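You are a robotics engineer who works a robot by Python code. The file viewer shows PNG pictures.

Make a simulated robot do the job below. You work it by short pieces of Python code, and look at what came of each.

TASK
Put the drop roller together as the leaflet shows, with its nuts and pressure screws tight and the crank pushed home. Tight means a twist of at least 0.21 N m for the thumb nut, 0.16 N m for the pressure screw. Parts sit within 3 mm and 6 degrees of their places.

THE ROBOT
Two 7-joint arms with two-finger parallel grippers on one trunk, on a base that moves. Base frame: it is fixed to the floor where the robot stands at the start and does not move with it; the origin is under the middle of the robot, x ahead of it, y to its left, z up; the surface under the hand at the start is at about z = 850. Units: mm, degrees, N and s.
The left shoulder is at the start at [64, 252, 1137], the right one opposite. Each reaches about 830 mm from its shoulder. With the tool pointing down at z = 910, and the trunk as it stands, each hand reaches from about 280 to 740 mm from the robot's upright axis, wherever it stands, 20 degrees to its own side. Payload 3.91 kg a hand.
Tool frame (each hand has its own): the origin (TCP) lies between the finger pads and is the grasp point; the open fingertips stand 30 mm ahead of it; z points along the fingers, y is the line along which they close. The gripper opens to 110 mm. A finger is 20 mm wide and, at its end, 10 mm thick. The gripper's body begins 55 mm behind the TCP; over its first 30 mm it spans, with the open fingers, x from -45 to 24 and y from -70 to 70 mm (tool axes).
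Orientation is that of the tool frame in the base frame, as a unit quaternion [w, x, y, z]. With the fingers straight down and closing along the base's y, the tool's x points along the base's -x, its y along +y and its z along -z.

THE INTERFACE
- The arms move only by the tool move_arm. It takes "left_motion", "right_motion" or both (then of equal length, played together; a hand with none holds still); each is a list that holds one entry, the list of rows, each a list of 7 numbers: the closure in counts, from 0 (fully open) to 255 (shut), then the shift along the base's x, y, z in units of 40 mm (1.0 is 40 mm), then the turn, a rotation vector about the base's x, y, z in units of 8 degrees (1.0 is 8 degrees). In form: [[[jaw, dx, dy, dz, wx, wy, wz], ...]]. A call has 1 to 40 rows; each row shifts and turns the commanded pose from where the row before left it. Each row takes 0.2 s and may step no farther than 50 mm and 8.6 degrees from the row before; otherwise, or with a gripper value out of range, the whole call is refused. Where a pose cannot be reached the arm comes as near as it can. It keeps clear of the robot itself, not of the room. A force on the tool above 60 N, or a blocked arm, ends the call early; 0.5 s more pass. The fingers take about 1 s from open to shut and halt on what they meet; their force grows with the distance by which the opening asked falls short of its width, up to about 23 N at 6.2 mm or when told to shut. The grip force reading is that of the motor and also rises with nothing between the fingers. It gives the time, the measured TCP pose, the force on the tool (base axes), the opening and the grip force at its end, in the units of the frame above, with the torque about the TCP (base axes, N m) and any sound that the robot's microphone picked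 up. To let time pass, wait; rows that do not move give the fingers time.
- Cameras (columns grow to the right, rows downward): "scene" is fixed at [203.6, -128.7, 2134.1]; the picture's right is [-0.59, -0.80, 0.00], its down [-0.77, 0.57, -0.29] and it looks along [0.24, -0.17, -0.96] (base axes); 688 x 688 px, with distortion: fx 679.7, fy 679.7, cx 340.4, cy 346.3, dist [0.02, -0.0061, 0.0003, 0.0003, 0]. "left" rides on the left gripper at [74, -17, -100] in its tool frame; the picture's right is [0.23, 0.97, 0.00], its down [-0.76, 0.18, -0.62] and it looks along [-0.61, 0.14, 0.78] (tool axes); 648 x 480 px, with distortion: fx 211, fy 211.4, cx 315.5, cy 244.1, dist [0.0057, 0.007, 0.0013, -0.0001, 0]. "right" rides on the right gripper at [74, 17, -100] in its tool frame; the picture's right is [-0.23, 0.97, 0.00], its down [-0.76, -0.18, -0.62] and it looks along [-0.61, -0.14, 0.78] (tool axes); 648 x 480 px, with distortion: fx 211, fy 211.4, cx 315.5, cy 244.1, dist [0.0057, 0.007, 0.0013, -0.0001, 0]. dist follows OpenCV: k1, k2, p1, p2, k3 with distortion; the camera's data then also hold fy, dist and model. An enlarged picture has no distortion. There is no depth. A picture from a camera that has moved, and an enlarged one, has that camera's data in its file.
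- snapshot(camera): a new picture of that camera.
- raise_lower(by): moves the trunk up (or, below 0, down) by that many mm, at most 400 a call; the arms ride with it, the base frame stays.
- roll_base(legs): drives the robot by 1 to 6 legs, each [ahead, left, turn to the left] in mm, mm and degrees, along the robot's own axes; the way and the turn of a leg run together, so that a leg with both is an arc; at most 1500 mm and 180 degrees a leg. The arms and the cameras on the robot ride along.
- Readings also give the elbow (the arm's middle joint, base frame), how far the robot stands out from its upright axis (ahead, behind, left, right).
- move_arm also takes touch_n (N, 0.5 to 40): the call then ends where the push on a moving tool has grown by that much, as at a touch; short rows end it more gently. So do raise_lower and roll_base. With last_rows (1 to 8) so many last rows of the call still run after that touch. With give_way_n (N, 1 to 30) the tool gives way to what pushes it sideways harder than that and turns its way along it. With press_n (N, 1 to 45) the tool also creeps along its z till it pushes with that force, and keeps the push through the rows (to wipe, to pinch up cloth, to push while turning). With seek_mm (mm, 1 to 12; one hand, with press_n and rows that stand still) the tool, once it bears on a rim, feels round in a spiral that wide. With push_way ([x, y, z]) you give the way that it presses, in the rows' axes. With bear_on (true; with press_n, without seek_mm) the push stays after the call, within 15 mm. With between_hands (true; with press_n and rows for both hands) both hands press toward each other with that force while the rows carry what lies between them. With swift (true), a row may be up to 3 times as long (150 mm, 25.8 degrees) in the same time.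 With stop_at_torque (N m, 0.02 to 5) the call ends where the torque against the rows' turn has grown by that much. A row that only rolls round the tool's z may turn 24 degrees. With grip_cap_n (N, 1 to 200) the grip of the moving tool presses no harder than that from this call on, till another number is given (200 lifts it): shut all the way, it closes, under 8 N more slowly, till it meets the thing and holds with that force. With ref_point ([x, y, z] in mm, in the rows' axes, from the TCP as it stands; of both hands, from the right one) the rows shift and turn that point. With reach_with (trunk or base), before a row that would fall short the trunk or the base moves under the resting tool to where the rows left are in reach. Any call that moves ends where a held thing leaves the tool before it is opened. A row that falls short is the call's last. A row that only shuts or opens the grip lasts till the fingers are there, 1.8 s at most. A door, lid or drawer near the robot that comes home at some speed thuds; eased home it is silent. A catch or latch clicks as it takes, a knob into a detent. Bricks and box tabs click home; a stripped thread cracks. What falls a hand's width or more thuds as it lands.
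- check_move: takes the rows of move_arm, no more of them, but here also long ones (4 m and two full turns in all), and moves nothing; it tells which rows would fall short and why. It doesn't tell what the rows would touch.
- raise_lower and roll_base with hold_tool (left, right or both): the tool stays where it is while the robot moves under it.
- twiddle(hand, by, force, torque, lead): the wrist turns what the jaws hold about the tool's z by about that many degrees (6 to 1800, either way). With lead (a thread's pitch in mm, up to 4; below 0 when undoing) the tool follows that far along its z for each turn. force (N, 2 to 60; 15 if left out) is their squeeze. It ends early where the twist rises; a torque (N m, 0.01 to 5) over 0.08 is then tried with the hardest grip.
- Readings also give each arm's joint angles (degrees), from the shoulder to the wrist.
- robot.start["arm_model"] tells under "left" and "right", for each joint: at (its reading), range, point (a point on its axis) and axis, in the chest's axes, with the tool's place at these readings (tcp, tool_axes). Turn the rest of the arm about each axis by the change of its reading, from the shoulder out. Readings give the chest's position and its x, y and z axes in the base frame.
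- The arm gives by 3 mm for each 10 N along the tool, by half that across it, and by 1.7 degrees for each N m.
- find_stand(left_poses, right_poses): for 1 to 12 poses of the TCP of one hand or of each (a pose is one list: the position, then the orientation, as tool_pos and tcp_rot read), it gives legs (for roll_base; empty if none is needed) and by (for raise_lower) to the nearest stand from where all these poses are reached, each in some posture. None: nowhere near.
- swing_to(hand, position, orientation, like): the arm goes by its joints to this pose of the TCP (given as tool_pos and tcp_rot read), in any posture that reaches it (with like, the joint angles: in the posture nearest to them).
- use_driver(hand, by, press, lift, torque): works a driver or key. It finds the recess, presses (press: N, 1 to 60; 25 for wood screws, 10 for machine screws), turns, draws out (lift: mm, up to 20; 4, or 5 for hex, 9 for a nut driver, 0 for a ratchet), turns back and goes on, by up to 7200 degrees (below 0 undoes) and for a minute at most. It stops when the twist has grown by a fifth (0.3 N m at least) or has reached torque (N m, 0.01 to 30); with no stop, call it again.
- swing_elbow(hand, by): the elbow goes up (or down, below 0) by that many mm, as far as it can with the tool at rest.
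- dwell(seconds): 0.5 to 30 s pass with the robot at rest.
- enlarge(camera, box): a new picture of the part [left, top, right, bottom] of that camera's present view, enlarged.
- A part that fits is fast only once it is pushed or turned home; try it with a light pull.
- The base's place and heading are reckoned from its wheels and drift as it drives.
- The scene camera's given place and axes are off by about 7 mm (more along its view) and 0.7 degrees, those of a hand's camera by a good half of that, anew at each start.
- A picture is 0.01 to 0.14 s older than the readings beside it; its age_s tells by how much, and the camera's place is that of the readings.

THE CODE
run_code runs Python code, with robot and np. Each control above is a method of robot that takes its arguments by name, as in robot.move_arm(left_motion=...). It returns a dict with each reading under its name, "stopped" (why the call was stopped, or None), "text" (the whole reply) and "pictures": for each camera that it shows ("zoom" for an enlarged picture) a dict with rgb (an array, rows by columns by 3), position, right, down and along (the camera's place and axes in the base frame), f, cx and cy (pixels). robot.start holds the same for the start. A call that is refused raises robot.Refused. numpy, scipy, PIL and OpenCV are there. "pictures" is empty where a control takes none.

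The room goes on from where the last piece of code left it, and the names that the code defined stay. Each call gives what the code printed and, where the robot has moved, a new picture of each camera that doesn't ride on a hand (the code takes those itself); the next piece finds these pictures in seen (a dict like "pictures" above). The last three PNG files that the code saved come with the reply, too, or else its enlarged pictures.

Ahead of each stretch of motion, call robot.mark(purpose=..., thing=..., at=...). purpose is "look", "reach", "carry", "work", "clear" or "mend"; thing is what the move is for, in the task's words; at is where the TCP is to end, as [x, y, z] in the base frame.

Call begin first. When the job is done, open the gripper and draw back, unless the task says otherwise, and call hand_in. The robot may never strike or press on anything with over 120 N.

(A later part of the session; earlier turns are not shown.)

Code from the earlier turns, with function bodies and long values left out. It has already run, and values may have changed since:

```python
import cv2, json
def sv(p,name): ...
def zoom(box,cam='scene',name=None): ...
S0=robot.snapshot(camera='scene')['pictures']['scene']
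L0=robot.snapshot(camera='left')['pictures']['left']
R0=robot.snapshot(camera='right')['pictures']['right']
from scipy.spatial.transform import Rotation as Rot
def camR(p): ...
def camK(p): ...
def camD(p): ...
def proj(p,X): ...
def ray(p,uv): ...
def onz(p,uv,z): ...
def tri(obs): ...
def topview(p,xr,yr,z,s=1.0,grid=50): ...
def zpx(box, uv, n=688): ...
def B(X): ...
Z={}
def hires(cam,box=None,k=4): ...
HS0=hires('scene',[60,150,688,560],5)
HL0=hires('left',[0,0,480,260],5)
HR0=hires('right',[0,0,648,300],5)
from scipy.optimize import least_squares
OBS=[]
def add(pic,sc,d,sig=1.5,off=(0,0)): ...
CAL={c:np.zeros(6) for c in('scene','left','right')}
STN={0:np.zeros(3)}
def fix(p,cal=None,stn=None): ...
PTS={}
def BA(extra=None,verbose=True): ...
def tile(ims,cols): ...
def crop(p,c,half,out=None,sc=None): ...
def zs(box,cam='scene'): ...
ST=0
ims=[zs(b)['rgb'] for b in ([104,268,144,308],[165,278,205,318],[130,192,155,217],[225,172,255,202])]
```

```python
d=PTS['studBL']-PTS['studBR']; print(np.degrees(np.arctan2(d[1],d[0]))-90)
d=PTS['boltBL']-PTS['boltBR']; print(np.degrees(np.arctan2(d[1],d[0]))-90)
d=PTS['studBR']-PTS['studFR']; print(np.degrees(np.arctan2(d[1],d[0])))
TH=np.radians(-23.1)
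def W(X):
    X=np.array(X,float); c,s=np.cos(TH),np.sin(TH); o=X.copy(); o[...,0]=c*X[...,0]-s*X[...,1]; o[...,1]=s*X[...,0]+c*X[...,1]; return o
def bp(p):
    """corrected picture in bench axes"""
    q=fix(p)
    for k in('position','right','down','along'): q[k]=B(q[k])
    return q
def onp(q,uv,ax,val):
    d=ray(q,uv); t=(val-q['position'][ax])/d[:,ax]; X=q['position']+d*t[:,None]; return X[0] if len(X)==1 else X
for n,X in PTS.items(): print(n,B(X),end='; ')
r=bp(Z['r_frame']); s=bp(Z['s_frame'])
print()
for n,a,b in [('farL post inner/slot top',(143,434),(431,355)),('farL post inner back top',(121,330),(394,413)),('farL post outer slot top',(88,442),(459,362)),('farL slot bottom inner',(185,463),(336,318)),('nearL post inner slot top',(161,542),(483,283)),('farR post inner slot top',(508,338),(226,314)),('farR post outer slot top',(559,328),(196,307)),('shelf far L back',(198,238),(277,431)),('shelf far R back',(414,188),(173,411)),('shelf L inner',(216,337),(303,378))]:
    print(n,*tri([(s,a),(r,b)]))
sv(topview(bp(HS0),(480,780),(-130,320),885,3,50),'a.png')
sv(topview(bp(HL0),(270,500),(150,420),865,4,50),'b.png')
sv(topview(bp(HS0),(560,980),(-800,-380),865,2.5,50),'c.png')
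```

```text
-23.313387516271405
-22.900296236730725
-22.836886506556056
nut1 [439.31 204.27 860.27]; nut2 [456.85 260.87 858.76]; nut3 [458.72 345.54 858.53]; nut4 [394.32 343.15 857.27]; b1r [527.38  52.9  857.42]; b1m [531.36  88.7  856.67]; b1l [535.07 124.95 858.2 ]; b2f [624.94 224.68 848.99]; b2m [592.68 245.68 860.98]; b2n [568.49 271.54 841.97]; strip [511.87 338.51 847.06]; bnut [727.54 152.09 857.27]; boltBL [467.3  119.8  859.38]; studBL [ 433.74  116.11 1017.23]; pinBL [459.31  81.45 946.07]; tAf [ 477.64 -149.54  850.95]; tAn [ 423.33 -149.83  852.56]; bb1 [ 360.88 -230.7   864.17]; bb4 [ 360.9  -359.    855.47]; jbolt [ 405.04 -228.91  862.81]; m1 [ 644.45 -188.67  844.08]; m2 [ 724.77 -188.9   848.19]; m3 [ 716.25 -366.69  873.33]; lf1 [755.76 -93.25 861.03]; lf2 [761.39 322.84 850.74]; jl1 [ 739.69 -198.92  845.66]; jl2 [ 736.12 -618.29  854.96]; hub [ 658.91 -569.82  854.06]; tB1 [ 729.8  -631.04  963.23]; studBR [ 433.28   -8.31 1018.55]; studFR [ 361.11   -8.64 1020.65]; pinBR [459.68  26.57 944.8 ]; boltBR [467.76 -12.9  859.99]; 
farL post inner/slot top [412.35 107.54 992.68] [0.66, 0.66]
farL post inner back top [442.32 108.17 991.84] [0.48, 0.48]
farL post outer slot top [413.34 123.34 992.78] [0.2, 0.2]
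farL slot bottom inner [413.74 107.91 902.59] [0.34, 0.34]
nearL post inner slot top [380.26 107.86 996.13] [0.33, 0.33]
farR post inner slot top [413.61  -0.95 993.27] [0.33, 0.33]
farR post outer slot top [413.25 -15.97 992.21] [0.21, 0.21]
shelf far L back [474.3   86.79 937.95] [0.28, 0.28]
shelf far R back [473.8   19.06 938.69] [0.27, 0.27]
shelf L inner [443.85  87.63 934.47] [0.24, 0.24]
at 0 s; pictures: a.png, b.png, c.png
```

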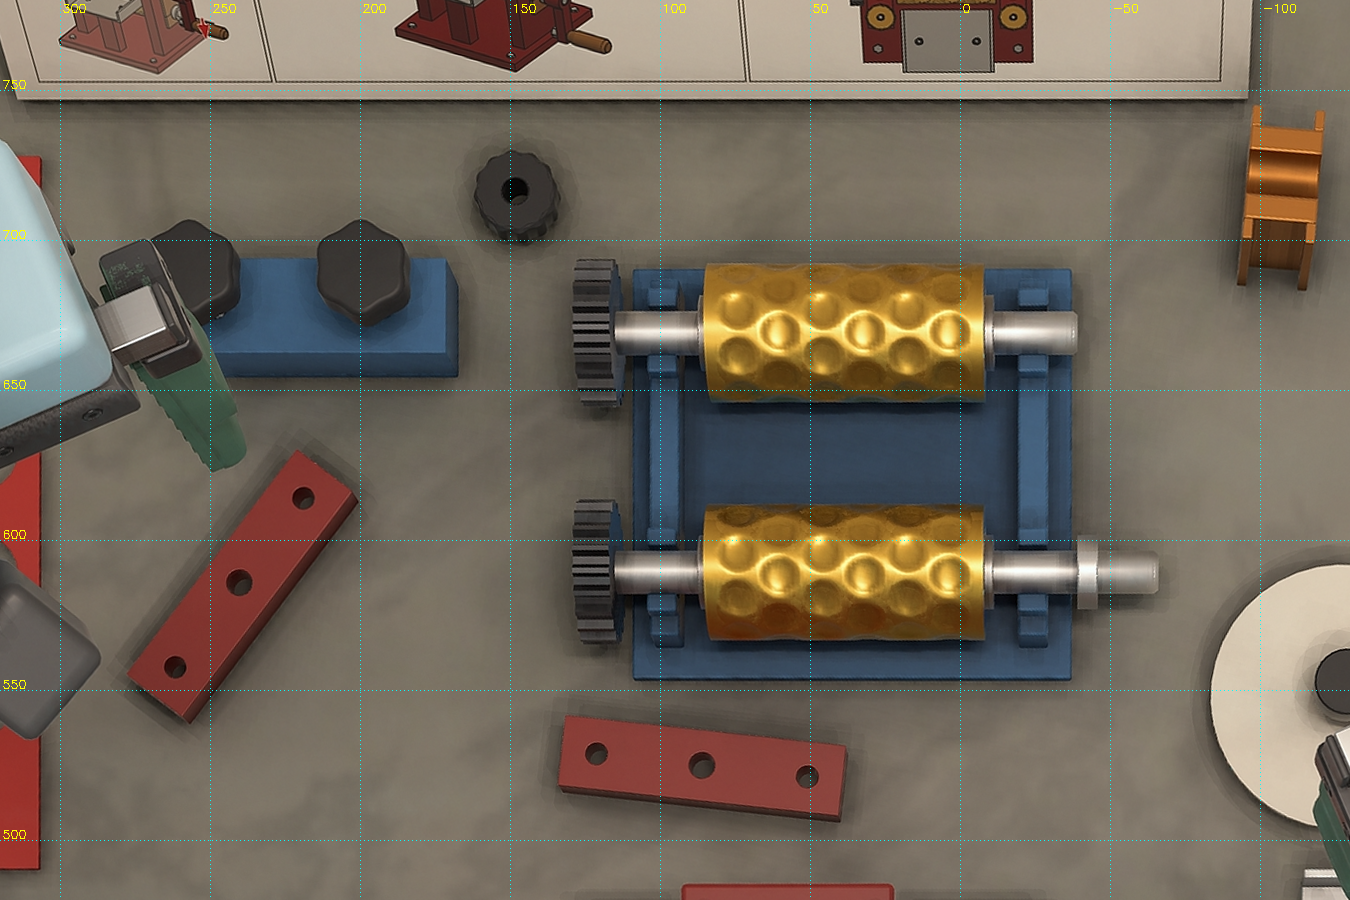

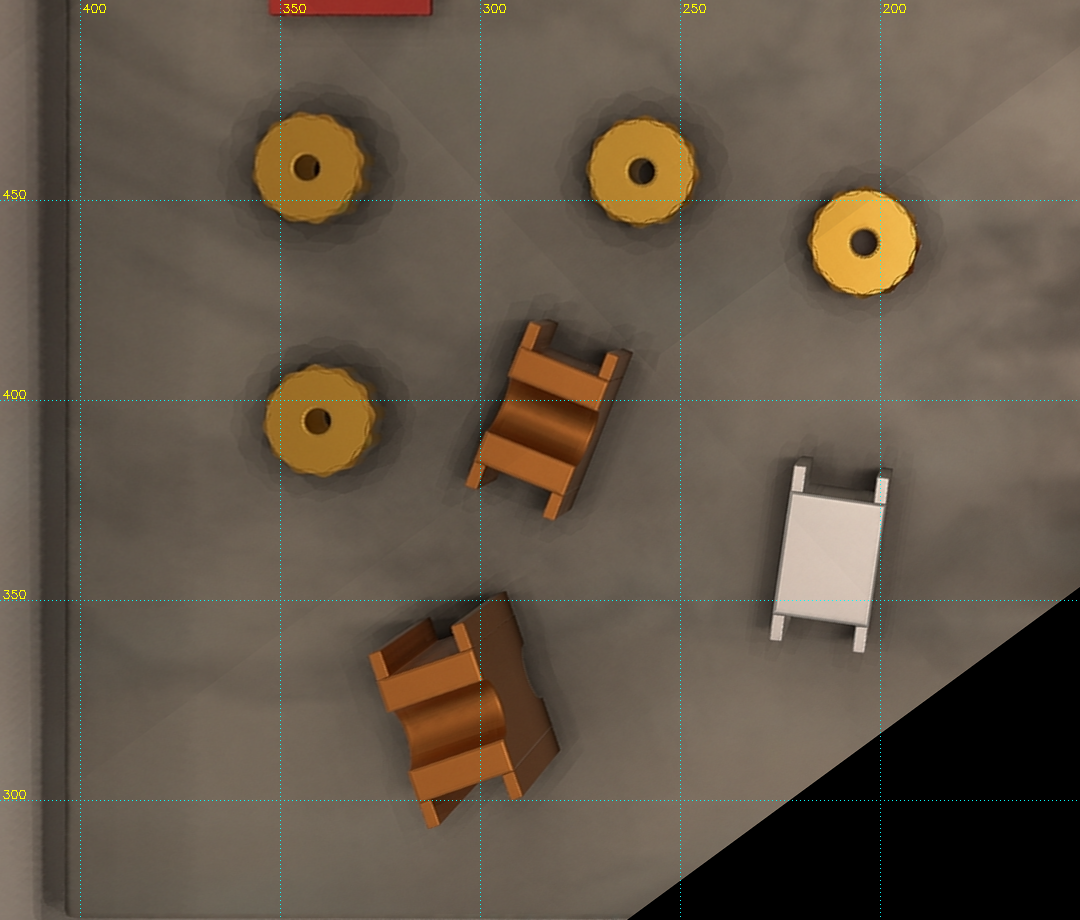

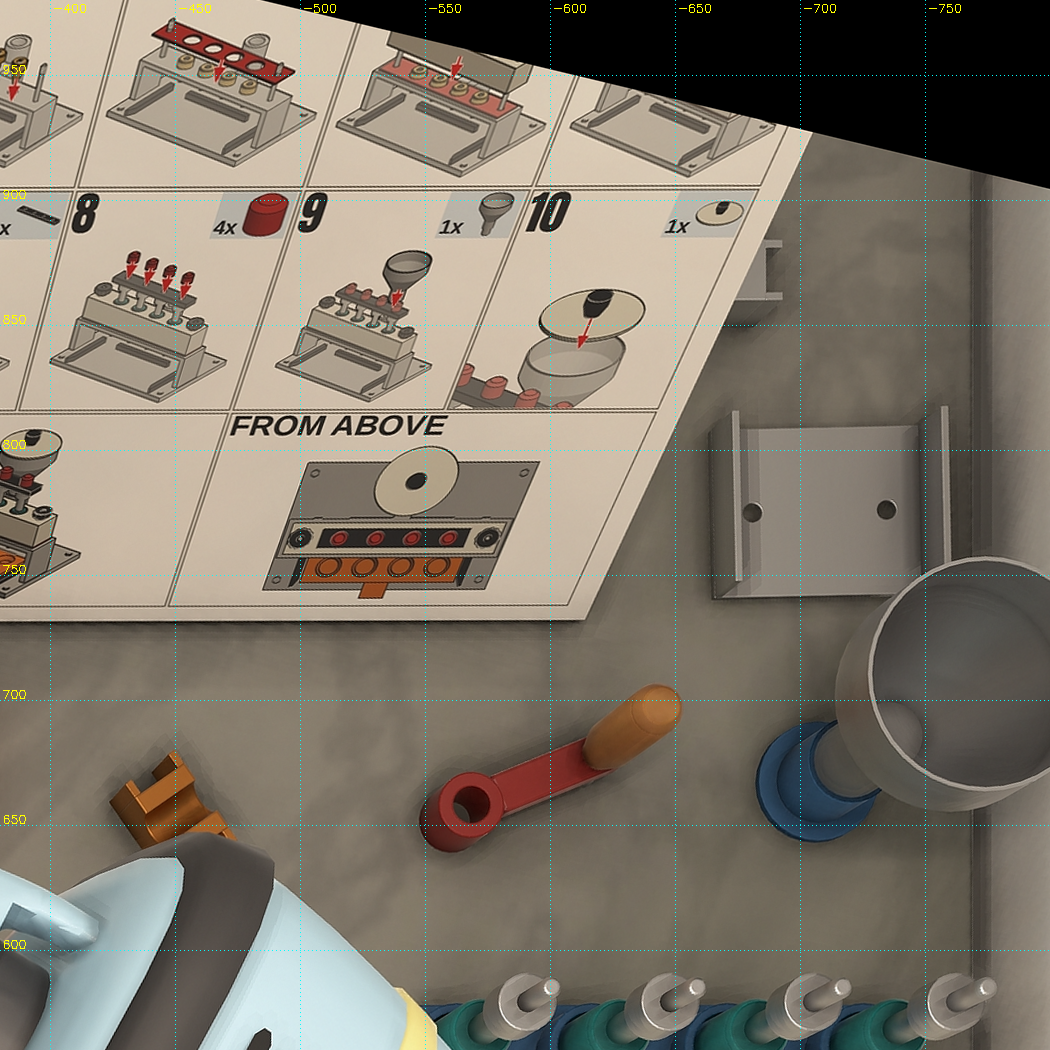

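```python
s0=dict(S0,cam='scene',st=0); r0=dict(R0,cam='right',st=0); l0=dict(L0,cam='left',st=0)
s,r,l=bp(s0),bp(r0),bp(l0)
print('jelly leaflet top right',*tri([(s,(574,99)),(r,(70.5,332.5))]))
print('top right on v=-618',onp(s,(574,99),1,-618),'top left',onp(s,(342,148),1,-198))
print('drop leaflet top right',onp(s,(281,149),1,-93),onp(s,(35.5,199),1,323))
hs,hr,hl=bp(HS0),bp(HR0),bp(HL0)
def t2(a,b): return tri([(hs,np.array(a)*2.),(hr,np.array(b)*2.)])
print('hopper rim centre',t2((1434,207),(45,458)))
print('piston tip1',t2((1282,394),(206,352)))
print('handle top',t2((1286,259),(228,456)))
print('hub top',t2((1214,319),(316,424)))
print('wall back',onp(s,(598,128),2,850))
def Rdown(yaw=0,tilt=(0,0,0)):
    # tool orientation in bench axes; yaw 0: fingers close along v, camera toward the robot
    return (Rot.from_rotvec(np.radians(tilt))*Rot.from_euler('z',yaw,degrees=True)*Rot.from_euler('y',180,degrees=True))
QB=Rot.from_euler('z',TH)
def wq(R): q=R.as_quat(); return [float(q[3]),float(q[0]),float(q[1]),float(q[2])]
def qR(q): return Rot.from_quat([q[1],q[2],q[3],q[0]])
for x in (650,700,750,800,850,950):
    r_=robot.find_stand(right_poses=[[x,-252,880,0,0,1,0]]); print(x,r_['text'])
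for x in (650,700,750,800,850,950):
    r_=robot.check_move(right_motion=[[[0,(x-345)/40,70/40,(880-1261)/40,0,0,0]]]); print(x,r_['text'])
print(robot.find_stand(right_poses=[list(W([868,-668,880]))+wq(QB*Rdown(90))])['text'])
```

```text
jelly leaflet top right [ 885.69 -614.17 1116.3 ] [0.24, 0.24]
top right on v=-618 [ 889.6  -618.   1109.92] top left [ 888.33 -198.   1111.85]
drop leaflet top right [ 879.67  -93.   1159.08] [ 912.6   323.   1110.23]
hopper rim centre (array([ 670.71, -715.66,  966.7 ]), [1.78, 1.78])
piston tip1 (array([ 560.68, -559.82,  952.18]), [0.04, 0.04])
handle top (array([ 674.84, -615.57,  917.86]), [0.58, 0.58])
hub top (array([ 657.13, -566.28,  866.46]), [0.38, 0.38])
wall back [ 972.43 -792.44  850.  ]
650 legs: [[75.0, 0.0, 0.0]]
by: 0.0
700 legs: [[150.0, 0.0, 0.0]]
by: 0.0
750 legs: [[75.0, 0.0, 0.0], [0.0, 0.0, 30.0]]
by: 0.0
800 legs: [[75.0, 0.0, 0.0], [0.0, 0.0, 60.0]]
by: 0.0
850 legs: [[75.0, 0.0, 0.0], [0.0, 0.0, 60.0]]
by: 0.0
950 legs: None
by: None
650 right hand would fall short: row 1 (row 1: joint 1, 2 at its end (1 is at the shoulder); short by 40.0 mm and 0.0 degrees; another posture of the arm reaches the last pose; with reach_with the robot looks for a place from which the rows are in reach)
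700 right hand would fall short: row 1 (row 1: joint 2 at its end (1 is at the shoulder); short by 103.0 mm and 0.0 degrees; another posture of the arm reaches the last pose; with reach_with the robot looks for a place from which the rows are in reach)
750 right hand would fall short: row 1 (row 1: joint 2 at its end (1 is at the shoulder); short by 164.0 mm and 0.0 degrees; no clear posture reaches the last pose from here; it does with the base 100.0 mm ahead and 0.0 to the left; with reach_with the robot looks for a place from which the rows are in reach)
800 right hand would fall short: row 1 (row 1: joint 2 at its end (1 is at the shoulder); short by 221.0 mm and 0.0 degrees; no clear posture reaches the last pose from here; it does with the base 200.0 mm ahead and 0.0 to the left; with reach_with the robot looks for a place from which the rows are in reach)
850 right hand would fall short: row 1 (row 1: joint 2 at its end (1 is at the shoulder); short by 277.0 mm and 0.0 degrees; no clear posture reaches the last pose from here; it does with the base 200.0 mm ahead and 0.0 to the left; with reach_with the robot looks for a place from which the rows are in reach)
950 right hand would fall short: row 1 (row 1: joint 2 at its end (1 is at the shoulder); short by 384.0 mm and 0.0 degrees; no clear posture reaches the last pose from here; it does with the base 300.0 mm ahead and 0.0 to the left; with reach_with the robot looks for a place from which the rows are in reach)
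legs: [[0.0, -375.0, 0.0]]
by: 0.0
at 0 s; pictures: scene
```

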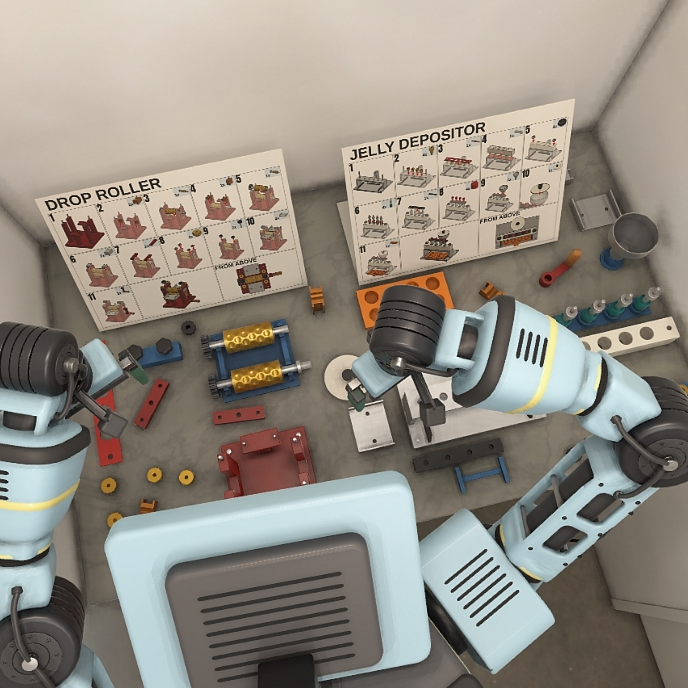

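```python
AM={h:{k:np.array(v,float) for k,v in robot.start['arm_model'][h].items()} for h in('left','right')}
def rodr(a,t):
    K=np.array([[0,-a[2],a[1]],[a[2],0,-a[0]],[-a[1],a[0],0]]); return np.eye(3)+np.sin(t)*K+(1-np.cos(t))*K@K
def fk(h,q,chest):
    m=AM[h]; R=chest[1].copy(); t=chest[0].copy(); P=[];A=[]
    for i in range(7):
        a=m['axis'][i]/np.linalg.norm(m['axis'][i]); p=m['point'][i]
        P.append(R@p+t);A.append(R@a)
        Ri=rodr(a,np.radians(q[i]-m['at'][i])); t=t+R@(p-Ri@p); R=R@Ri
    return R@m['tcp']+t,R@m['tool_axes'].T,np.array(P),np.array(A)
RD=dict(robot.start)
def chest_of(r): return np.array(r['chest position'],float),np.array(r['chest axes'],float).T
ch=chest_of(RD); s=fix(s0); im=cv2.resize(S0['rgb'],None,fx=2,fy=2,interpolation=cv2.INTER_CUBIC)
for h in('left','right'):
    x,R,P,A=fk(h,RD[h+'_joint angles'],ch); print(h,x,R.round(2).tolist()); print(P)
    for p,rad in list(zip(P,[60,60,55,55,55,45,40]))+[(x,5),((P[4]+P[5])/2,55),(x+R@np.array([74,17 if h=='right' else -17,-100]),20)]:
        uv=proj(s,p)[0]*2; dist=np.dot(p-s['position'],s['along']); cv2.circle(im,tuple(int(v) for v in uv),int(2*680*rad/dist),(255,0,0),1)
    x,R,P,A=fk(h,np.zeros(7),(np.zeros(3),np.eye(3))); print('zero',x);print(np.c_[P,A])
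sv(im,'a.png')
```

```text
left [ 548.94   10.65 1263.92] [[-1.0, -0.0, -0.0], [-0.0, 1.0, 0.0], [0.0, 0.0, -1.0]]
[[  64.05  181.7  1135.78]
 [  64.05  251.7  1135.78]
 [ 147.7   241.75 1189.29]
 [ 339.88  188.77 1313.56]
 [ 418.44  147.1  1365.17]
 [ 549.07   10.46 1453.89]
 [ 549.05   10.51 1398.89]]
zero [  19.96  251.88 -829.93]
[[  20.    182.      0.      0.     -1.      0.  ]
 [  20.    252.      0.      1.      0.     -0.  ]
 [  20.    251.96  -99.8    -0.      0.      1.  ]
 [  50.01  251.97 -332.79   -0.     -1.      0.  ]
 [  19.98  251.94 -431.12    0.      0.      1.  ]
 [  20.02  251.89 -639.95   -0.     -1.      0.  ]
 [  20.02  251.88 -694.96    0.      0.      1.  ]]
right [ 346.31 -321.96 1259.47] [[-1.0, 0.0, 0.0], [0.0, 1.0, 0.0], [-0.0, 0.0, -1.0]]
[[  64.05 -182.3  1135.78]
 [  64.05 -252.3  1135.78]
 [  68.   -327.51 1201.32]
 [ 101.53 -491.05 1366.49]
 [ 185.66 -449.21 1408.39]
 [ 346.26 -322.22 1449.49]
 [ 346.26 -322.14 1394.49]]
zero [  19.96 -252.05 -830.02]
[[  20.   -182.      0.      0.     -1.      0.  ]
 [  20.   -252.      0.     -1.      0.      0.  ]
 [  20.06 -252.03  -99.84   -0.      0.     -1.  ]
 [  49.95 -252.03 -332.77   -0.     -1.     -0.  ]
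 [  19.91 -252.04 -431.16   -0.     -0.     -1.  ]
 [  19.94 -252.04 -639.99   -0.     -1.      0.  ]
 [  19.95 -252.06 -695.      0.     -0.     -1.  ]]
at 0 s; pictures: a.png
```

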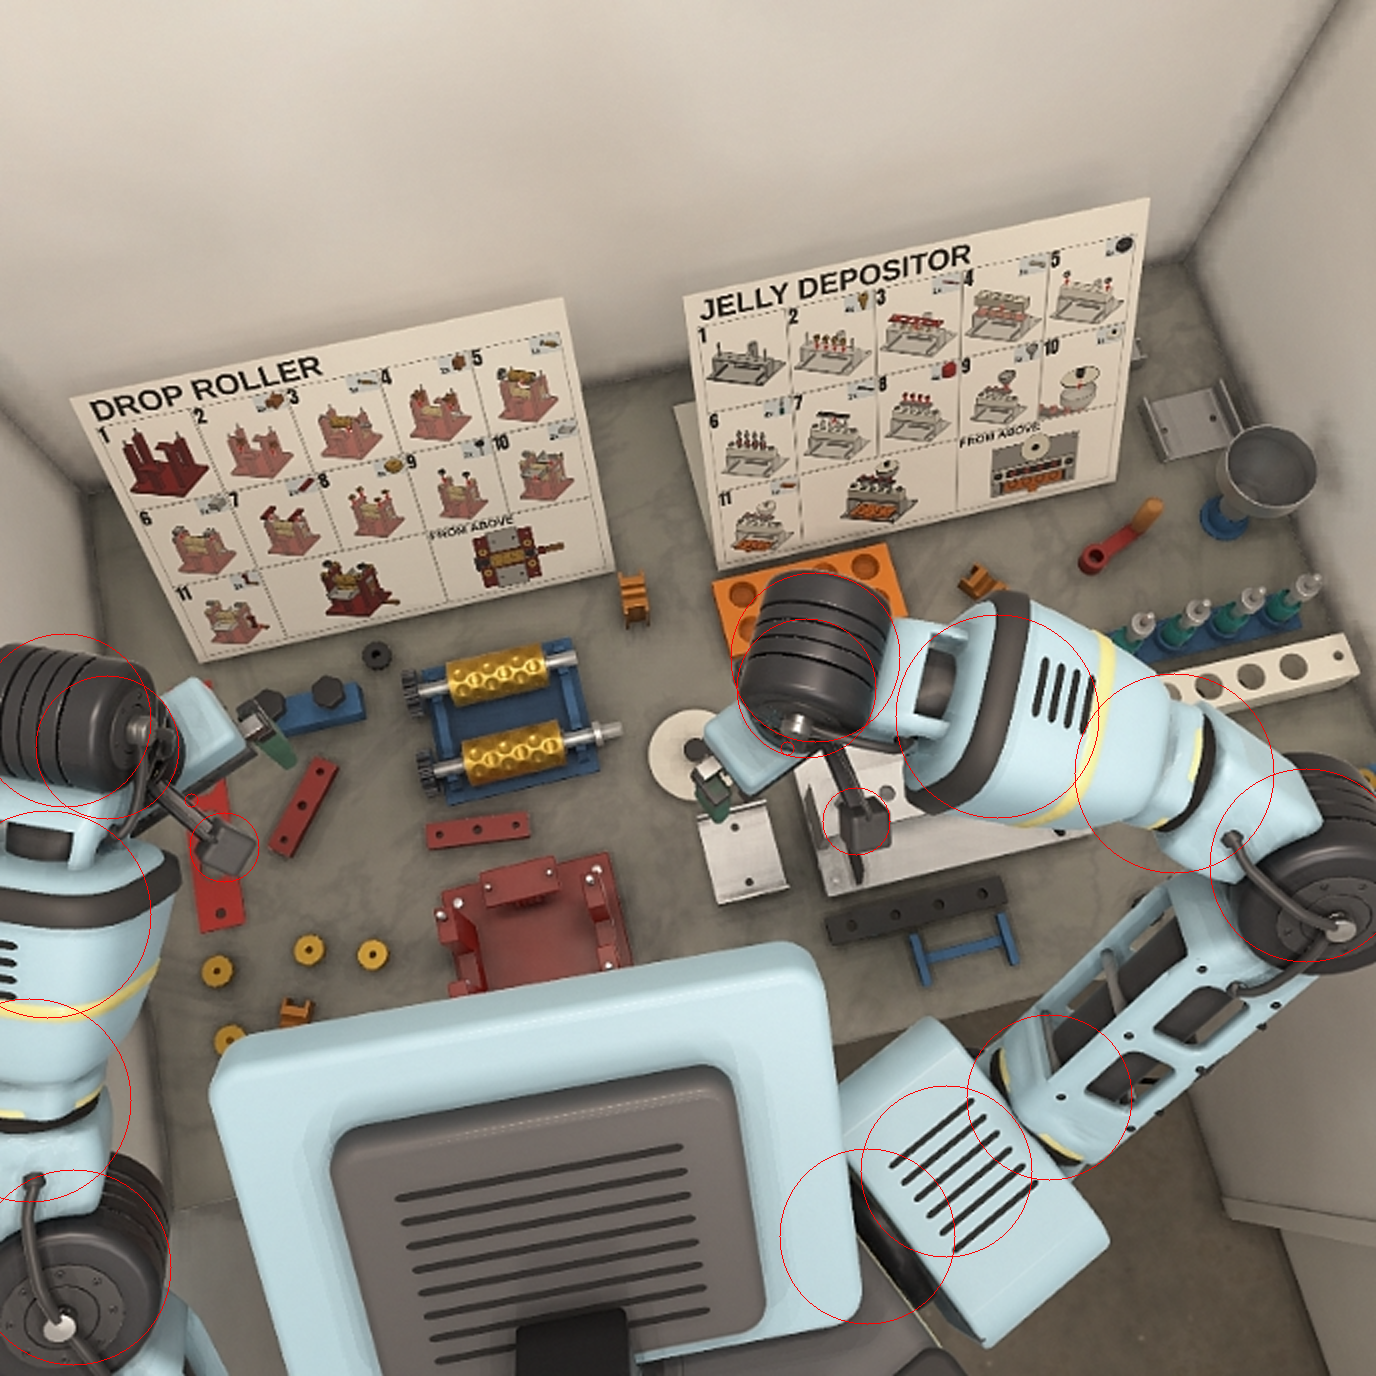

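```python
def rotlog(R): return Rot.from_matrix(R).as_rotvec()
def swivel(P):
    S,E,Wr=P[1],P[3],P[5]; a=(Wr-S)/np.linalg.norm(Wr-S); up=np.array([0,0,1.])-a*a[2]; up/=np.linalg.norm(up); lf=np.cross(up,a)
    e=E-S; return np.degrees(np.arctan2(e@lf,e@up))   # 0 = elbow up, +90 = elbow to the left
def ik_all(h,x,R,chest,sw):
    """analytic IK for swivel sw; returns list of q (deg) within limits"""
    sg=1 if h=='left' else -1; C=chest[1]; S=chest[0]+C@np.array([20,252*sg,0.]); Wr=x-R[:,2]*190
    d=np.linalg.norm(Wr-S); l1=np.hypot(30,332.8); l2=np.hypot(30,307.2)
    if d>l1+l2-1 or d<200: return []
    a=(Wr-S)/d; up=np.array([0,0,1.])-a*a[2]; up/=np.linalg.norm(up); lf=np.cross(up,a); n=np.cos(np.radians(sw))*up+np.sin(np.radians(sw))*lf
    t=(l1*l1-l2*l2+d*d)/(2*d); E=S+a*t+n*np.sqrt(l1*l1-t*t)
    inner=np.arccos((l1*l1+l2*l2-d*d)/(2*l1*l2)); q4=180-np.degrees(inner)+np.degrees(np.arctan2(30,332.8)+np.arctan2(30,307.2))
    # upper-arm frame: zero pose points
    e0=np.array([30,0,-332.8]); w0=e0+rodr(np.array([0,-1.,0]),np.radians(q4))@np.array([-30,0,-307.2])
    def fr(a,b): a=a/np.linalg.norm(a); c=np.cross(a,b); c/=np.linalg.norm(c); return np.array([a,np.cross(c,a),c]).T
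    R3=C.T@fr(Wr-S,E-S)@fr(w0,e0).T
    out=[]
    e=Rot.from_matrix(R3).as_euler('YXZ',degrees=True)
    for e1 in (e,np.array([e[0]+180,180-e[1],e[2]+180])):
        q123=np.array([-e1[0],sg*e1[1],sg*e1[2]])
        R4=C@R3@rodr(np.array([0,-1.,0]),np.radians(q4)); Rw=R4.T@R@TZ[h].T
        g=Rot.from_matrix(Rw).as_euler('ZYZ',degrees=True)
        for g1 in (g,np.array([g[0]+180,-g[1],g[2]+180])):
            q=np.r_[q123,q4,sg*g1[0],-g1[1],sg*g1[2]]; q=(q+180)%360-180
            if q[0]<-100:q[0]+=360
            lim=AM[h]['range']; mg=np.minimum(q-lim[:,0],lim[:,1]-q)
            if mg.min()>=0: out.append((q,mg.min()))
    return out
TZ={h:fk(h,np.zeros(7),(np.zeros(3),np.eye(3)))[1] for h in AM}
import warnings; warnings.filterwarnings('ignore')
for h in AM:
    x,R,P,A=fk(h,RD[h+'_joint angles'],ch); print(swivel(P),RD[h+'_joint angles'],ik_all(h,x,R,ch,swivel(P)))
def chest_at(u,v,hd):
    Q=Rot.from_euler('z',hd,degrees=True).as_matrix(); return np.array([u,v,0])+Q@np.array([42.9,-4.6,1144.8]),Q@ch[1]
# obstacles (bench axes): distance functions
def dbox(p,lo,hi): d=np.maximum(np.maximum(np.array(lo)-p,p-np.array(hi)),0); return np.linalg.norm(d,axis=-1)
def dleaf(p,u0,v0,v1):
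    c,s=np.cos(np.radians(60)),np.sin(np.radians(60)); a=(p[:,0]-u0)*c+(p[:,2]-850)*s; b=-(p[:,0]-u0)*s+(p[:,2]-850)*c
    return dbox(np.c_[a,p[:,1],b],[0,v0,-5],[303,v1,0])
def dcyl(p,c,r,top): return np.hypot(np.maximum(np.hypot(p[:,0]-c[0],p[:,1]-c[1])-r,0),np.maximum(p[:,2]-top,0))
OBST=dict(lwall=lambda p:410-p[:,1],rwall=lambda p:p[:,1]+785,back=lambda p:972-p[:,0],leafD=lambda p:dleaf(p,758,-93,323),leafJ=lambda p:dleaf(p,738,-618,-198),
 hopper=lambda p:dcyl(p,(668,-714),48,972),pistons=lambda p:dbox(p,[545,-745,850],[575,-545,956]),jelly=lambda p:dbox(p,[440,-490,850],[510,-220,975]),tube=lambda p:dcyl(p,(550,-355),22,1000),
 frame=lambda p:dbox(p,[350,-22,850],[445,130,1045]),table=lambda p:dbox(p,[262,-800,810],[980,420,865]))
def arm_spheres(h,P,x,R):
    S,E,Wr=P[1],P[3],P[5]; f=(P[4]-Wr)/np.linalg.norm(P[4]-Wr)
    L=[(S,80),(P[2],70),((S+E)/2,55),(E,62),(P[4],52),(Wr+f*150,62),(Wr+f*105,62),(Wr+f*50,42),(Wr,50),(P[6],42)]
    return np.array([l[0] for l in L]),np.array([l[1] for l in L])
def clearance(h,q,chest,skip=()):
    x,R,P,A=fk(h,q,chest); c,r=arm_spheres(h,P,x,R); best=(1e9,'')
    for n,f in OBST.items():
        if n in skip: continue
        d=f(c)-r; i=d.argmin(); best=min(best,(round(float(d[i])),n+str(i)))
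    return best
def scan(h,x,R,chest,step=10):
    o=[]
    for sw in range(-180,180,step):
        s=ik_all(h,np.array(x,float),R.as_matrix(),chest,sw)
        if s:
            q,m=max(s,key=lambda t:t[1]); o.append((sw,m,clearance(h,q,chest),q))
    return o
def report(chest,poses):
    for n,h,x,R in poses:
        o=scan(h,x,R,chest); g=[t for t in o if t[1]>3]
        ok=[t[0] for t in g if t[2][0]>10]; bad=[(t[0],)+t[2] for t in g if t[2][0]<=10]
        b=max([t for t in g if t[2][0]>10],key=lambda t:t[1],default=None)
        print(f'{n:10s}{h[0]} ok',(min(ok),max(ok),len(ok)) if ok else None,'best',None if b is None else (b[0],b[3].round().astype(int).tolist()),'bad',bad[:1]+bad[-1:])
POSES=[('lowA','left',(395,282,885),Rdown(-22)),('midA','left',(322,297,905),Rdown(18)),('greyA','left',(361,212,890),Rdown(-6)),('cheekL','left',(397,116,965),Rdown(0)),('cheekLhi','left',(397,116,1070),Rdown(0)),('cheekR','left',(397,-8,1030),Rdown(0)),('studFR','left',(361,-8,1040),Rdown(0)),
('roll1','left',(590,38,900),Rdown(90)),('roll2','left',(670,38,900),Rdown(90)),('rollP','left',(397,54,945),Rdown(90)),('rollP-','left',(397,54,945),Rdown(-90)),('nut3','left',(458,345,880),Rdown(90)),('nut4','left',(394,343,880),Rdown(90)),('bar2','left',(592,246,880),Rdown(-38)),('screw','left',(682,255,925),Rdown(0)),('midB','left',(718,-107,905),Rdown(0)),
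('lowB','right',(650,-450,885),Rdown(45)),('cheekR','right',(397,-8,965),Rdown(0)),('cheekRhi','right',(397,-8,1070),Rdown(0)),('midB','right',(718,-107,905),Rdown(0)),('greyB','right',(866,-668,890),Rdown(90)),('trayB','right',(772,-705,885),Rdown(180)),('trayA','right',(450,-150,885),Rdown(90)),('trayFar','right',(467,54,975),Rdown(0)),('trayNear','right',(327,54,975),Rdown(0))]
for stn in [(140,-330,23.1),(60,-220,0)]:
    print(stn); report(chest_at(*stn),POSES)
```

```text
78.07092923647406 [149.4, -5.7, -87.9, 35.2, -68.8, 115.2, -133.7] []
-68.43515583332751 [23.4, 131.1, 37.6, 107.4, -40.1, 101.3, -141.6] [(array([  23.4 ,  131.1 ,   37.6 ,  107.41,  139.9 , -101.3 ,   38.4 ]), np.float64(13.701501166914099)), (array([  23.4 ,  131.1 ,   37.6 ,  107.41,  -40.1 ,  101.3 , -141.6 ]), np.float64(13.701501166914113))]
(140, -330, 23.1)
lowA      l ok (-70, 120, 15) best (80, [123, 73, -109, 97, 91, -78, -21]) bad [(-120, -62, 'frame3'), (-80, 1, 'frame5')]
midA      l ok (-80, 120, 18) best (70, [-3, 103, 14, 105, 97, -71, 13]) bad [(-120, -62, 'frame3'), (-90, 4, 'frame5')]
greyA     l ok (-50, 120, 12) best (60, [-14, 115, 19, 115, 98, -60, 7]) bad []
cheekL    l ok (40, 110, 8) best (60, [-12, 126, 31, 123, 107, -64, 28]) bad []
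cheekLhi  l ok (50, 100, 6) best (80, [-19, 117, 60, 119, 112, -90, 28]) bad []
cheekR    l ok (50, 100, 6) best (70, [156, 49, -116, 132, 112, -77, 52]) bad []
studFR    l ok (50, 100, 6) best (50, [2, 139, 38, 138, 124, -61, 42]) bad []
roll1     l ok (40, 80, 5) best (80, [120, 31, -103, 87, 93, -79, 122]) bad [(90, -5, 'frame5'), (120, -52, 'frame4')]
roll2     l ok (40, 80, 5) best (70, [122, 15, -111, 60, 105, -76, 109]) bad [(90, 5, 'frame3'), (140, -62, 'frame3')]
rollP     l ok None best None bad [(50, -7, 'frame9'), (110, -7, 'frame9')]
rollP-    l ok None best None bad [(50, -7, 'frame9'), (110, -7, 'frame9')]
nut3      l ok (-80, 140, 17) best (80, [116, 59, -102, 70, 94, -79, 77]) bad [(-140, -62, 'frame3'), (-90, -7, 'frame4')]
nut4      l ok (-80, 130, 18) best (80, [119, 71, -104, 83, -88, 78, -101]) bad [(-130, -62, 'frame3'), (-90, -7, 'frame4')]
bar2      l ok (-80, 120, 13) best (80, [115, 36, -101, 56, 96, -80, -42]) bad [(-160, -62, 'frame3'), (160, -35, 'frame3')]
screw     l ok None best None bad []
midB      l ok (40, 80, 5) best (80, [117, -7, -101, 41, 98, -83, 24]) bad [(90, 8, 'frame3'), (160, -19, 'frame3')]
lowB      r ok (-60, -40, 3) best (-60, [-30, 126, 37, 121, 95, -59, 35]) bad [(-120, -40, 'pistons3'), (-70, -2, 'rwall3')]
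cheekR    r ok None best None bad []
cheekRhi  r ok None best None bad []
midB      r ok (-110, -40, 8) best (-90, [113, 1, -91, 49, 88, -87, 72]) bad [(-170, -46, 'tube3'), (-120, 2, 'tube3')]
greyB     r ok None best None bad [(-150, -25, 'pistons3'), (150, -18, 'pistons3')]
trayB     r ok (-20, 120, 13) best (60, [131, 6, 116, 87, -107, -64, 118]) bad [(-130, -44, 'rwall3'), (130, 7, 'pistons3')]
trayA     r ok (-100, -20, 9) best (-90, [112, 6, -96, 108, 83, -86, 36]) bad [(-120, -40, 'tube4'), (-110, -18, 'tube4')]
trayFar   r ok None best None bad []
trayNear  r ok None best None bad []
(60, -220, 0)
lowA      l ok (-70, 120, 12) best (50, [22, 116, -28, 119, 101, -50, -3]) bad [(-120, -62, 'frame3'), (110, 10, 'lwall3')]
midA      l ok (-80, 110, 13) best (-80, [122, -5, 102, 127, -87, -78, -104]) bad [(-110, -62, 'frame3'), (90, 4, 'lwall3')]
greyA     l ok (-60, 110, 10) best (-50, [146, -11, 127, 134, -92, -49, -118]) bad [(60, 4, 'lwall3'), (100, -2, 'lwall3')]
cheekL    l ok (40, 70, 4) best (40, [11, 138, -1, 137, 114, -45, 44]) bad [(80, 1, 'lwall3'), (110, 10, 'lwall3')]
cheekLhi  l ok (40, 80, 5) best (50, [27, 135, 5, 132, 129, -65, 35]) bad [(90, 3, 'lwall3'), (100, 1, 'lwall3')]
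cheekR    l ok (50, 100, 6) best (50, [0, 139, 37, 137, 122, -60, 66]) bad []
studFR    l ok None best None bad []
roll1     l ok (50, 90, 5) best (80, [121, 46, -104, 96, -88, 79, -40]) bad [(100, -2, 'frame5'), (120, -19, 'frame5')]
roll2     l ok (50, 100, 6) best (80, [119, 35, -102, 73, 95, -80, 127]) bad [(110, -3, 'frame3'), (130, -33, 'frame3')]
rollP     l ok None best None bad [(40, -7, 'frame9'), (110, -7, 'frame9')]
rollP-    l ok None best None bad [(40, -7, 'frame9'), (110, -7, 'frame9')]
nut3      l ok (-80, 30, 10) best (-60, [132, 3, 117, 97, -103, -62, -3]) bad [(-120, -62, 'frame3'), (120, -1, 'lwall5')]
nut4      l ok (-80, 20, 10) best (-60, [134, 4, 115, 109, -99, -60, -16]) bad [(-120, -62, 'frame3'), (120, 2, 'lwall5')]
bar2      l ok (-80, 130, 16) best (80, [118, 63, -104, 82, 92, -78, -20]) bad [(-130, -62, 'frame3'), (-90, -6, 'frame3')]
screw     l ok (-90, 140, 17) best (70, [125, 44, -115, 50, 107, -80, 3]) bad [(-150, -62, 'frame3'), (150, 3, 'frame3')]
midB      l ok (40, 80, 5) best (80, [117, 9, -101, 45, 98, -83, 36]) bad [(-180, -43, 'frame3'), (170, -59, 'frame3')]
lowB      r ok (-120, -50, 8) best (-80, [118, 34, -102, 79, 93, -79, -1]) bad [(-130, 7, 'jelly5'), (-130, 7, 'jelly5')]
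cheekR    r ok None best None bad []
cheekRhi  r ok None best None bad []
midB      r ok None best None bad []
greyB     r ok None best None bad []
trayB     r ok None best None bad []
trayA     r ok (-100, -30, 8) best (-90, [112, 2, -95, 97, 84, -85, 6]) bad [(-120, -36, 'jelly3'), (-110, -8, 'jelly3')]
trayFar   r ok None best None bad []
trayNear  r ok None best None bad []
at 0 s; pictures: none, as the robot has not moved
```

```python
OBST['frame']=lambda p:dbox(p,[350,-22,850],[445,130,1020])
P1=[('lowA','left',(395,282,885),Rdown(-22)),('midA','left',(322,297,905),Rdown(18)),('greyA','left',(361,212,890),Rdown(-6)),('cheekL','left',(397,116,965),Rdown(0)),('cheekLhi','left',(397,116,1070),Rdown(0)),('park','left',(400,250,1080),Rdown(0)),
('roll1','left',(590,38,900),Rdown(90)),('rollP','left',(397,54,945),Rdown(90)),
('lowB','right',(650,-450,885),Rdown(45)),('lowBhi','right',(650,-450,1050),Rdown(45)),('cheekR','right',(397,-8,965),Rdown(0)),('cheekRhi','right',(397,-8,1070),Rdown(0)),('midB','right',(718,-107,905),Rdown(0)),('roll1','right',(590,38,900),Rdown(90)),('roll2','right',(670,38,900),Rdown(90)),('rollP','right',(397,54,945),Rdown(90)),('rollPhi','right',(397,54,1060),Rdown(90)),('greyB','right',(866,-672,890),Rdown(90,(7,0,0))),('greyBhi','right',(866,-680,1000),Rdown(90,(7,0,0))),('trayB','right',(772,-705,885),Rdown(180))]
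print(Rdown(90,(7,0,0)).as_matrix())
for stn in [(135,-270,32),(120,-270,40)]:
    print(stn); report(chest_at(*stn),P1)
print(robot.find_stand(right_poses=[list(W(x))+wq(QB*R) for n,h,x,R in P1 if h=='right' and n in('cheekR','greyB','rollP','lowB')],left_poses=[list(W(x))+wq(QB*R) for n,h,x,R in P1 if h=='left' and n in('cheekL','lowA')])['text'])
```

```text
[[-0.   -1.    0.  ]
 [-0.99  0.    0.12]
 [-0.12  0.   -0.99]]
(135, -270, 32)
lowA      l ok (40, 120, 9) best (80, [121, 56, -105, 98, 90, -78, -12]) bad []
midA      l ok (-40, 120, 11) best (80, [129, 69, -112, 109, 91, -79, 25]) bad []
greyA     l ok (40, 120, 9) best (80, [123, 60, -108, 116, 88, -77, 18]) bad []
cheekL    l ok (50, 110, 7) best (70, [143, 44, -117, 120, 102, -74, 38]) bad []
cheekLhi  l ok (60, 100, 5) best (80, [144, 46, -100, 116, 111, -91, 37]) bad []
park      l ok (50, 100, 6) best (80, [148, 52, -110, 99, 109, -93, 12]) bad []
roll1     l ok (30, 90, 7) best (80, [119, 11, -101, 76, 95, -80, 123]) bad [(100, 4, 'frame5'), (130, -52, 'frame4')]
rollP     l ok (40, 110, 8) best (60, [147, 32, -124, 125, 103, -63, 139]) bad []
lowB      r ok (-70, 50, 8) best (-70, [15, 102, -7, 128, 87, -68, 27]) bad [(-110, 9, 'pistons3'), (-80, 1, 'rwall3')]
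lowBhi    r ok (-70, -40, 4) best (-70, [37, 116, -5, 126, 114, -80, 17]) bad [(-100, 4, 'rwall3'), (-80, 4, 'rwall3')]
cheekR    r ok (-110, -20, 10) best (-90, [118, -1, -88, 101, 92, -91, 134]) bad []
cheekRhi  r ok (-100, -40, 7) best (-70, [142, 0, -92, 97, 115, -85, 127]) bad []
midB      r ok (-110, -40, 8) best (-80, [120, 28, -102, 80, -85, 80, -97]) bad [(-130, -11, 'tube3'), (-120, 10, 'tube3')]
roll1     r ok (-120, -30, 10) best (-90, [113, 3, -92, 68, 87, -86, 7]) bad [(-130, 3, 'jelly3'), (-130, 3, 'jelly3')]
roll2     r ok (-130, -40, 10) best (-90, [113, 1, -92, 50, 88, -86, -9]) bad [(-180, -29, 'jelly3'), (-140, 10, 'jelly3')]
rollP     r ok (-110, -40, 8) best (-90, [117, -9, -90, 84, 90, -90, 36]) bad [(-120, 5, 'jelly3'), (-120, 5, 'jelly3')]
rollPhi   r ok (-100, -30, 8) best (-80, [133, -10, -87, 81, 106, -93, 33]) bad []
greyB     r ok (-120, 60, 19) best (-50, [-24, 108, 13, 54, -48, 67, 86]) bad [(-150, -15, 'pistons3'), (140, -8, 'leafJ6')]
greyBhi   r ok (-120, 110, 24) best (-60, [-4, 110, 7, 53, 126, -81, -92]) bad []
trayB     r ok (-30, 130, 17) best (70, [125, 23, 107, 83, -100, -71, 108]) bad [(-130, -12, 'hopper5'), (-40, 8, 'rwall5')]
(120, -270, 40)
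lowA      l ok (50, 130, 9) best (80, [119, 40, -103, 86, 92, -78, -16]) bad []
midA      l ok (50, 120, 8) best (80, [123, 53, -106, 98, 92, -79, 23]) bad []
greyA     l ok (50, 120, 8) best (80, [121, 44, -105, 105, 90, -78, 14]) bad []
cheekL    l ok (40, 110, 8) best (70, [137, 31, -111, 109, 103, -75, 33]) bad []
cheekLhi  l ok (50, 100, 6) best (80, [138, 32, -95, 105, 109, -91, 32]) bad []
park      l ok (50, 100, 6) best (70, [148, 35, -114, 87, 115, -87, 5]) bad []
roll1     l ok (30, 90, 7) best (90, [113, -5, -92, 58, 88, -86, 112]) bad [(100, 5, 'frame5'), (150, -52, 'frame4')]
rollP     l ok (30, 110, 9) best (70, [134, 25, -110, 114, 100, -73, 135]) bad []
lowB      r ok (-110, 100, 17) best (-100, [-22, 69, 46, 130, 76, -95, 19]) bad [(-90, 7, 'rwall3'), (110, -10, 'jelly3')]
lowBhi    r ok (-100, 100, 11) best (-80, [70, 114, -35, 128, 110, -88, 17]) bad [(-90, 10, 'rwall3'), (-90, 10, 'rwall3')]
cheekR    r ok (-110, -30, 9) best (-80, [126, 10, -96, 108, 98, -83, 137]) bad []
cheekRhi  r ok (-100, -40, 7) best (-70, [143, 10, -95, 104, 115, -84, 131]) bad []
midB      r ok (-120, -50, 8) best (-80, [121, 41, -103, 88, 94, -80, 86]) bad []
roll1     r ok (-130, -40, 10) best (-70, [125, 14, -111, 78, 102, -73, 11]) bad []
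roll2     r ok (-140, -40, 11) best (-70, [123, 14, -111, 63, 105, -75, -4]) bad []
rollP     r ok (-110, -20, 10) best (-90, [117, 2, -90, 93, 90, -90, 41]) bad [(-120, 9, 'jelly3'), (-120, 9, 'jelly3')]
rollPhi   r ok (-100, -30, 8) best (-70, [140, 1, -96, 89, 113, -85, 35]) bad []
greyB     r ok (-130, 60, 20) best (-50, [7, 101, -18, 53, -48, 68, 83]) bad [(-150, -11, 'pistons3'), (140, -10, 'leafJ6')]
greyBhi   r ok (-130, 110, 25) best (-50, [19, 110, -27, 51, -44, 79, 82]) bad []
trayB     r ok (-40, 130, 18) best (70, [125, 35, 105, 82, -100, -72, 106]) bad [(-130, -11, 'hopper5'), (-50, 7, 'rwall5')]
legs: [[0.0, -300.0, 0.0], [0.0, 0.0, 15.0]]
by: 0.0
at 0 s; pictures: scene
```

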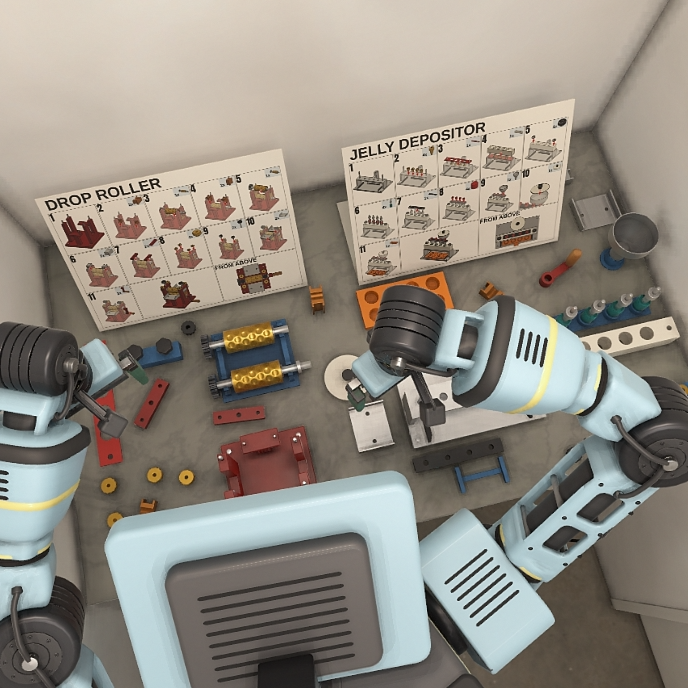

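```python
LOG=[]
def upd(r,show=True,hands=('left','right')):
    global RD
    RD={**RD,**{k:v for k,v in r.items() if k not in('pictures',)}}; LOG.append({k:v for k,v in r.items() if k!='pictures'})
    if show: status(r,hands)
    return r
def Tst():
    s=STN.get(ST,np.zeros(3)); return Rot.from_euler('z',s[2],degrees=True),np.r_[s[:2],0]
def tob(X): Q,t=Tst(); return B(Q.apply(np.array(X,float))+t)      # robot's base frame -> bench
def fromb(X): Q,t=Tst(); return Q.inv().apply(W(X)-t)
def Rb(): return QB.inv()*Tst()[0]   # base axes -> bench axes
def pose(h,r=None):
    r=r or RD; return tob(r[h+'_tool_pos']),Rb()*qR(r[h+'_tcp_rot'])
def chestb(): c=chest_of(RD); return tob(c[0]),Rb().as_matrix()@c[1]
def yawtilt(R):
    M=R.as_matrix(); z=-M[:,2]; t=np.cross([0,0,1.],z); n=np.linalg.norm(t); t=t/n*np.arctan2(n,z[2]) if n>1e-9 else t
    M2=(Rot.from_rotvec(-t)*R).as_matrix(); return np.degrees(np.arctan2(-M2[1,0],-M2[0,0])),np.degrees(t[:2])
KNOWN={'stopped','text','pictures','time','trunk travel left (down, up)','robot x, y, heading','stands out','chest position','chest axes'}
def status(r,hands=('left','right')):
    print('t',r.get('time'),'stopped:',r.get('stopped'),{k:v for k,v in r.items() if k not in KNOWN and not any(k==h+s for h in('left','right') for s in('_tool_pos','_tcp_rot','_wrist_force','_torque','_gripper_width','_grip_force','_joint angles','_elbow'))})
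    for h in hands:
        x,R=pose(h); y,t=yawtilt(R); q=RD[h+'_joint angles']; P=fk(h,q,chestb())[2]
        print(f' {h[0]} pos',x,'yaw %.2f'%y,'tilt',t,'w',RD[h+'_gripper_width'],'gf',RD[h+'_grip_force'],'F',Rb().apply(RD[h+'_wrist_force']),'T',Rb().apply(RD[h+'_torque']),'\n    q',q,'sw %.0f'%swivel(P),'elb',P[3].round(),clearance(h,q,chestb()))
def leg_to(u,v,hd):
    x,y,a=RD['robot x, y, heading']; tgt=fromb([u,v,0]); th=np.radians(hd+np.degrees(TH)-STN.get(ST,np.zeros(3))[2]-a)
    d=Rot.from_euler('z',-a,degrees=True).apply(tgt-[x,y,0])[:2]
    M=np.array([[np.sin(th),-(1-np.cos(th))],[1-np.cos(th),np.sin(th)]])/th if abs(th)>1e-6 else np.eye(2)
    return [float(v) for v in np.r_[np.linalg.solve(M,d),np.degrees(th)]]
lg=leg_to(120,-255,40); print(lg)
robot.mark(purpose='reach',thing='lower bearing blocks',at=[537,-115,1266])
r=robot.roll_base(legs=[lg]); ST=1; STN[1]=np.zeros(3); upd(r); print(r['text'])
```

```text
[-35.1882229896286, -284.89602514156934, 16.9]
t 3.6 stopped: None {}
 l pos [ 530.27  101.81 1265.2 ] yaw 40.24 tilt [-0.16  0.04] w 110.0 gf 0.2 F [-0.59  0.62 -0.1 ] T [-0.02  0.02 -0.01] 
    q [149.4, -5.7, -87.9, 35.2, -68.8, 115.2, -133.7] sw 78 elb [ 256.  105. 1314.] (230, 'lwall5')
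 r pos [ 590.08 -281.57 1261.  ] yaw 40.24 tilt [ 0. -0.] w 109.9 gf 0.1 F [-0.77  0.54 -0.6 ] T [-0.01  0.04  0.01] 
    q [23.4, 131.1, 37.6, 107.4, -40.1, 101.3, -141.6] sw -68 elb [ 512. -569. 1367.] (115, 'jelly0')
time: 3.6
left_tool_pos: [527.7, -114.4, 1265.2]
left_tcp_rot: [-0.001, -0.149, 0.989, -0.001]
left_wrist_force: [-0.3, 0.8, -0.1]
left_torque: [-0.01, 0.03, -0.01]
left_gripper_width: 110.0
left_grip_force: 0.2
left_joint angles: [149.4, -5.7, -87.9, 35.2, -68.8, 115.2, -133.7]
left_elbow: [278.3, -4.7, 1312.5]
right_tool_pos: [432.3, -490.5, 1261.0]
right_tcp_rot: [0.0, -0.149, 0.989, 0.0]
right_wrist_force: [-0.5, 0.8, -0.6]
right_torque: [0.01, 0.04, 0.01]
right_gripper_width: 109.9
right_grip_force: 0.1
right_joint angles: [23.4, 131.1, 37.6, 107.4, -40.1, 101.3, -141.6]
right_elbow: [249.4, -723.9, 1364.4]
trunk travel left (down, up): [-400.0, 114.0]
robot x, y, heading: [7.8, -284.8, 16.9]
stands out: [601.0, 291.0, 312.0, 572.0]
chest position: [51.4, -271.3, 1144.9]
chest axes: [[0.8534, 0.2617, -0.4508], [-0.2932, 0.956, -0.0002], [0.4309, 0.1324, 0.8926]]
at 4 s; pictures: scene
```

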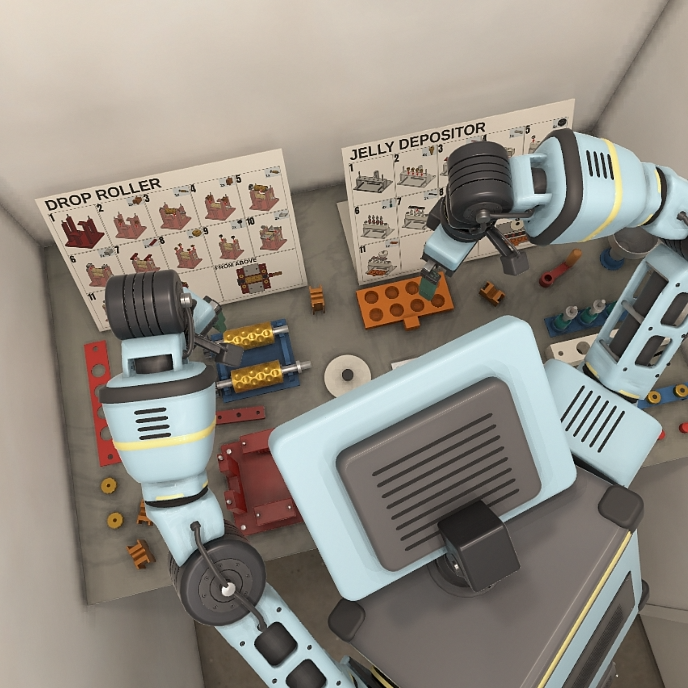

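```python
PID=[0]
def snap(cam):
    p=robot.snapshot(camera=cam)['pictures'][cam]; p['cam']=cam;p['st']=ST; return p
def hr_(cam,box=None,k=4):
    p=hires(cam,box,k); p['st']=ST; PID[0]+=1; p['id']=PID[0]
    if cam!='scene': p['tool']=(np.array(RD[cam+'_tool_pos']),qR(RD[cam+'_tcp_rot']))
    return p
def show(p,name,sc=1.): sv(cv2.resize(p['rgb'],None,fx=sc,fy=sc,interpolation=cv2.INTER_AREA if sc<1 else cv2.INTER_CUBIC),name)
HL1=hr_('left',[0,0,480,280],4); HR1=hr_('right',[0,0,648,300],4)
show(HL1,'a.png',.75); show(HR1,'b.png',.625)
```

```text
at 4 s; pictures: a.png, b.png
```

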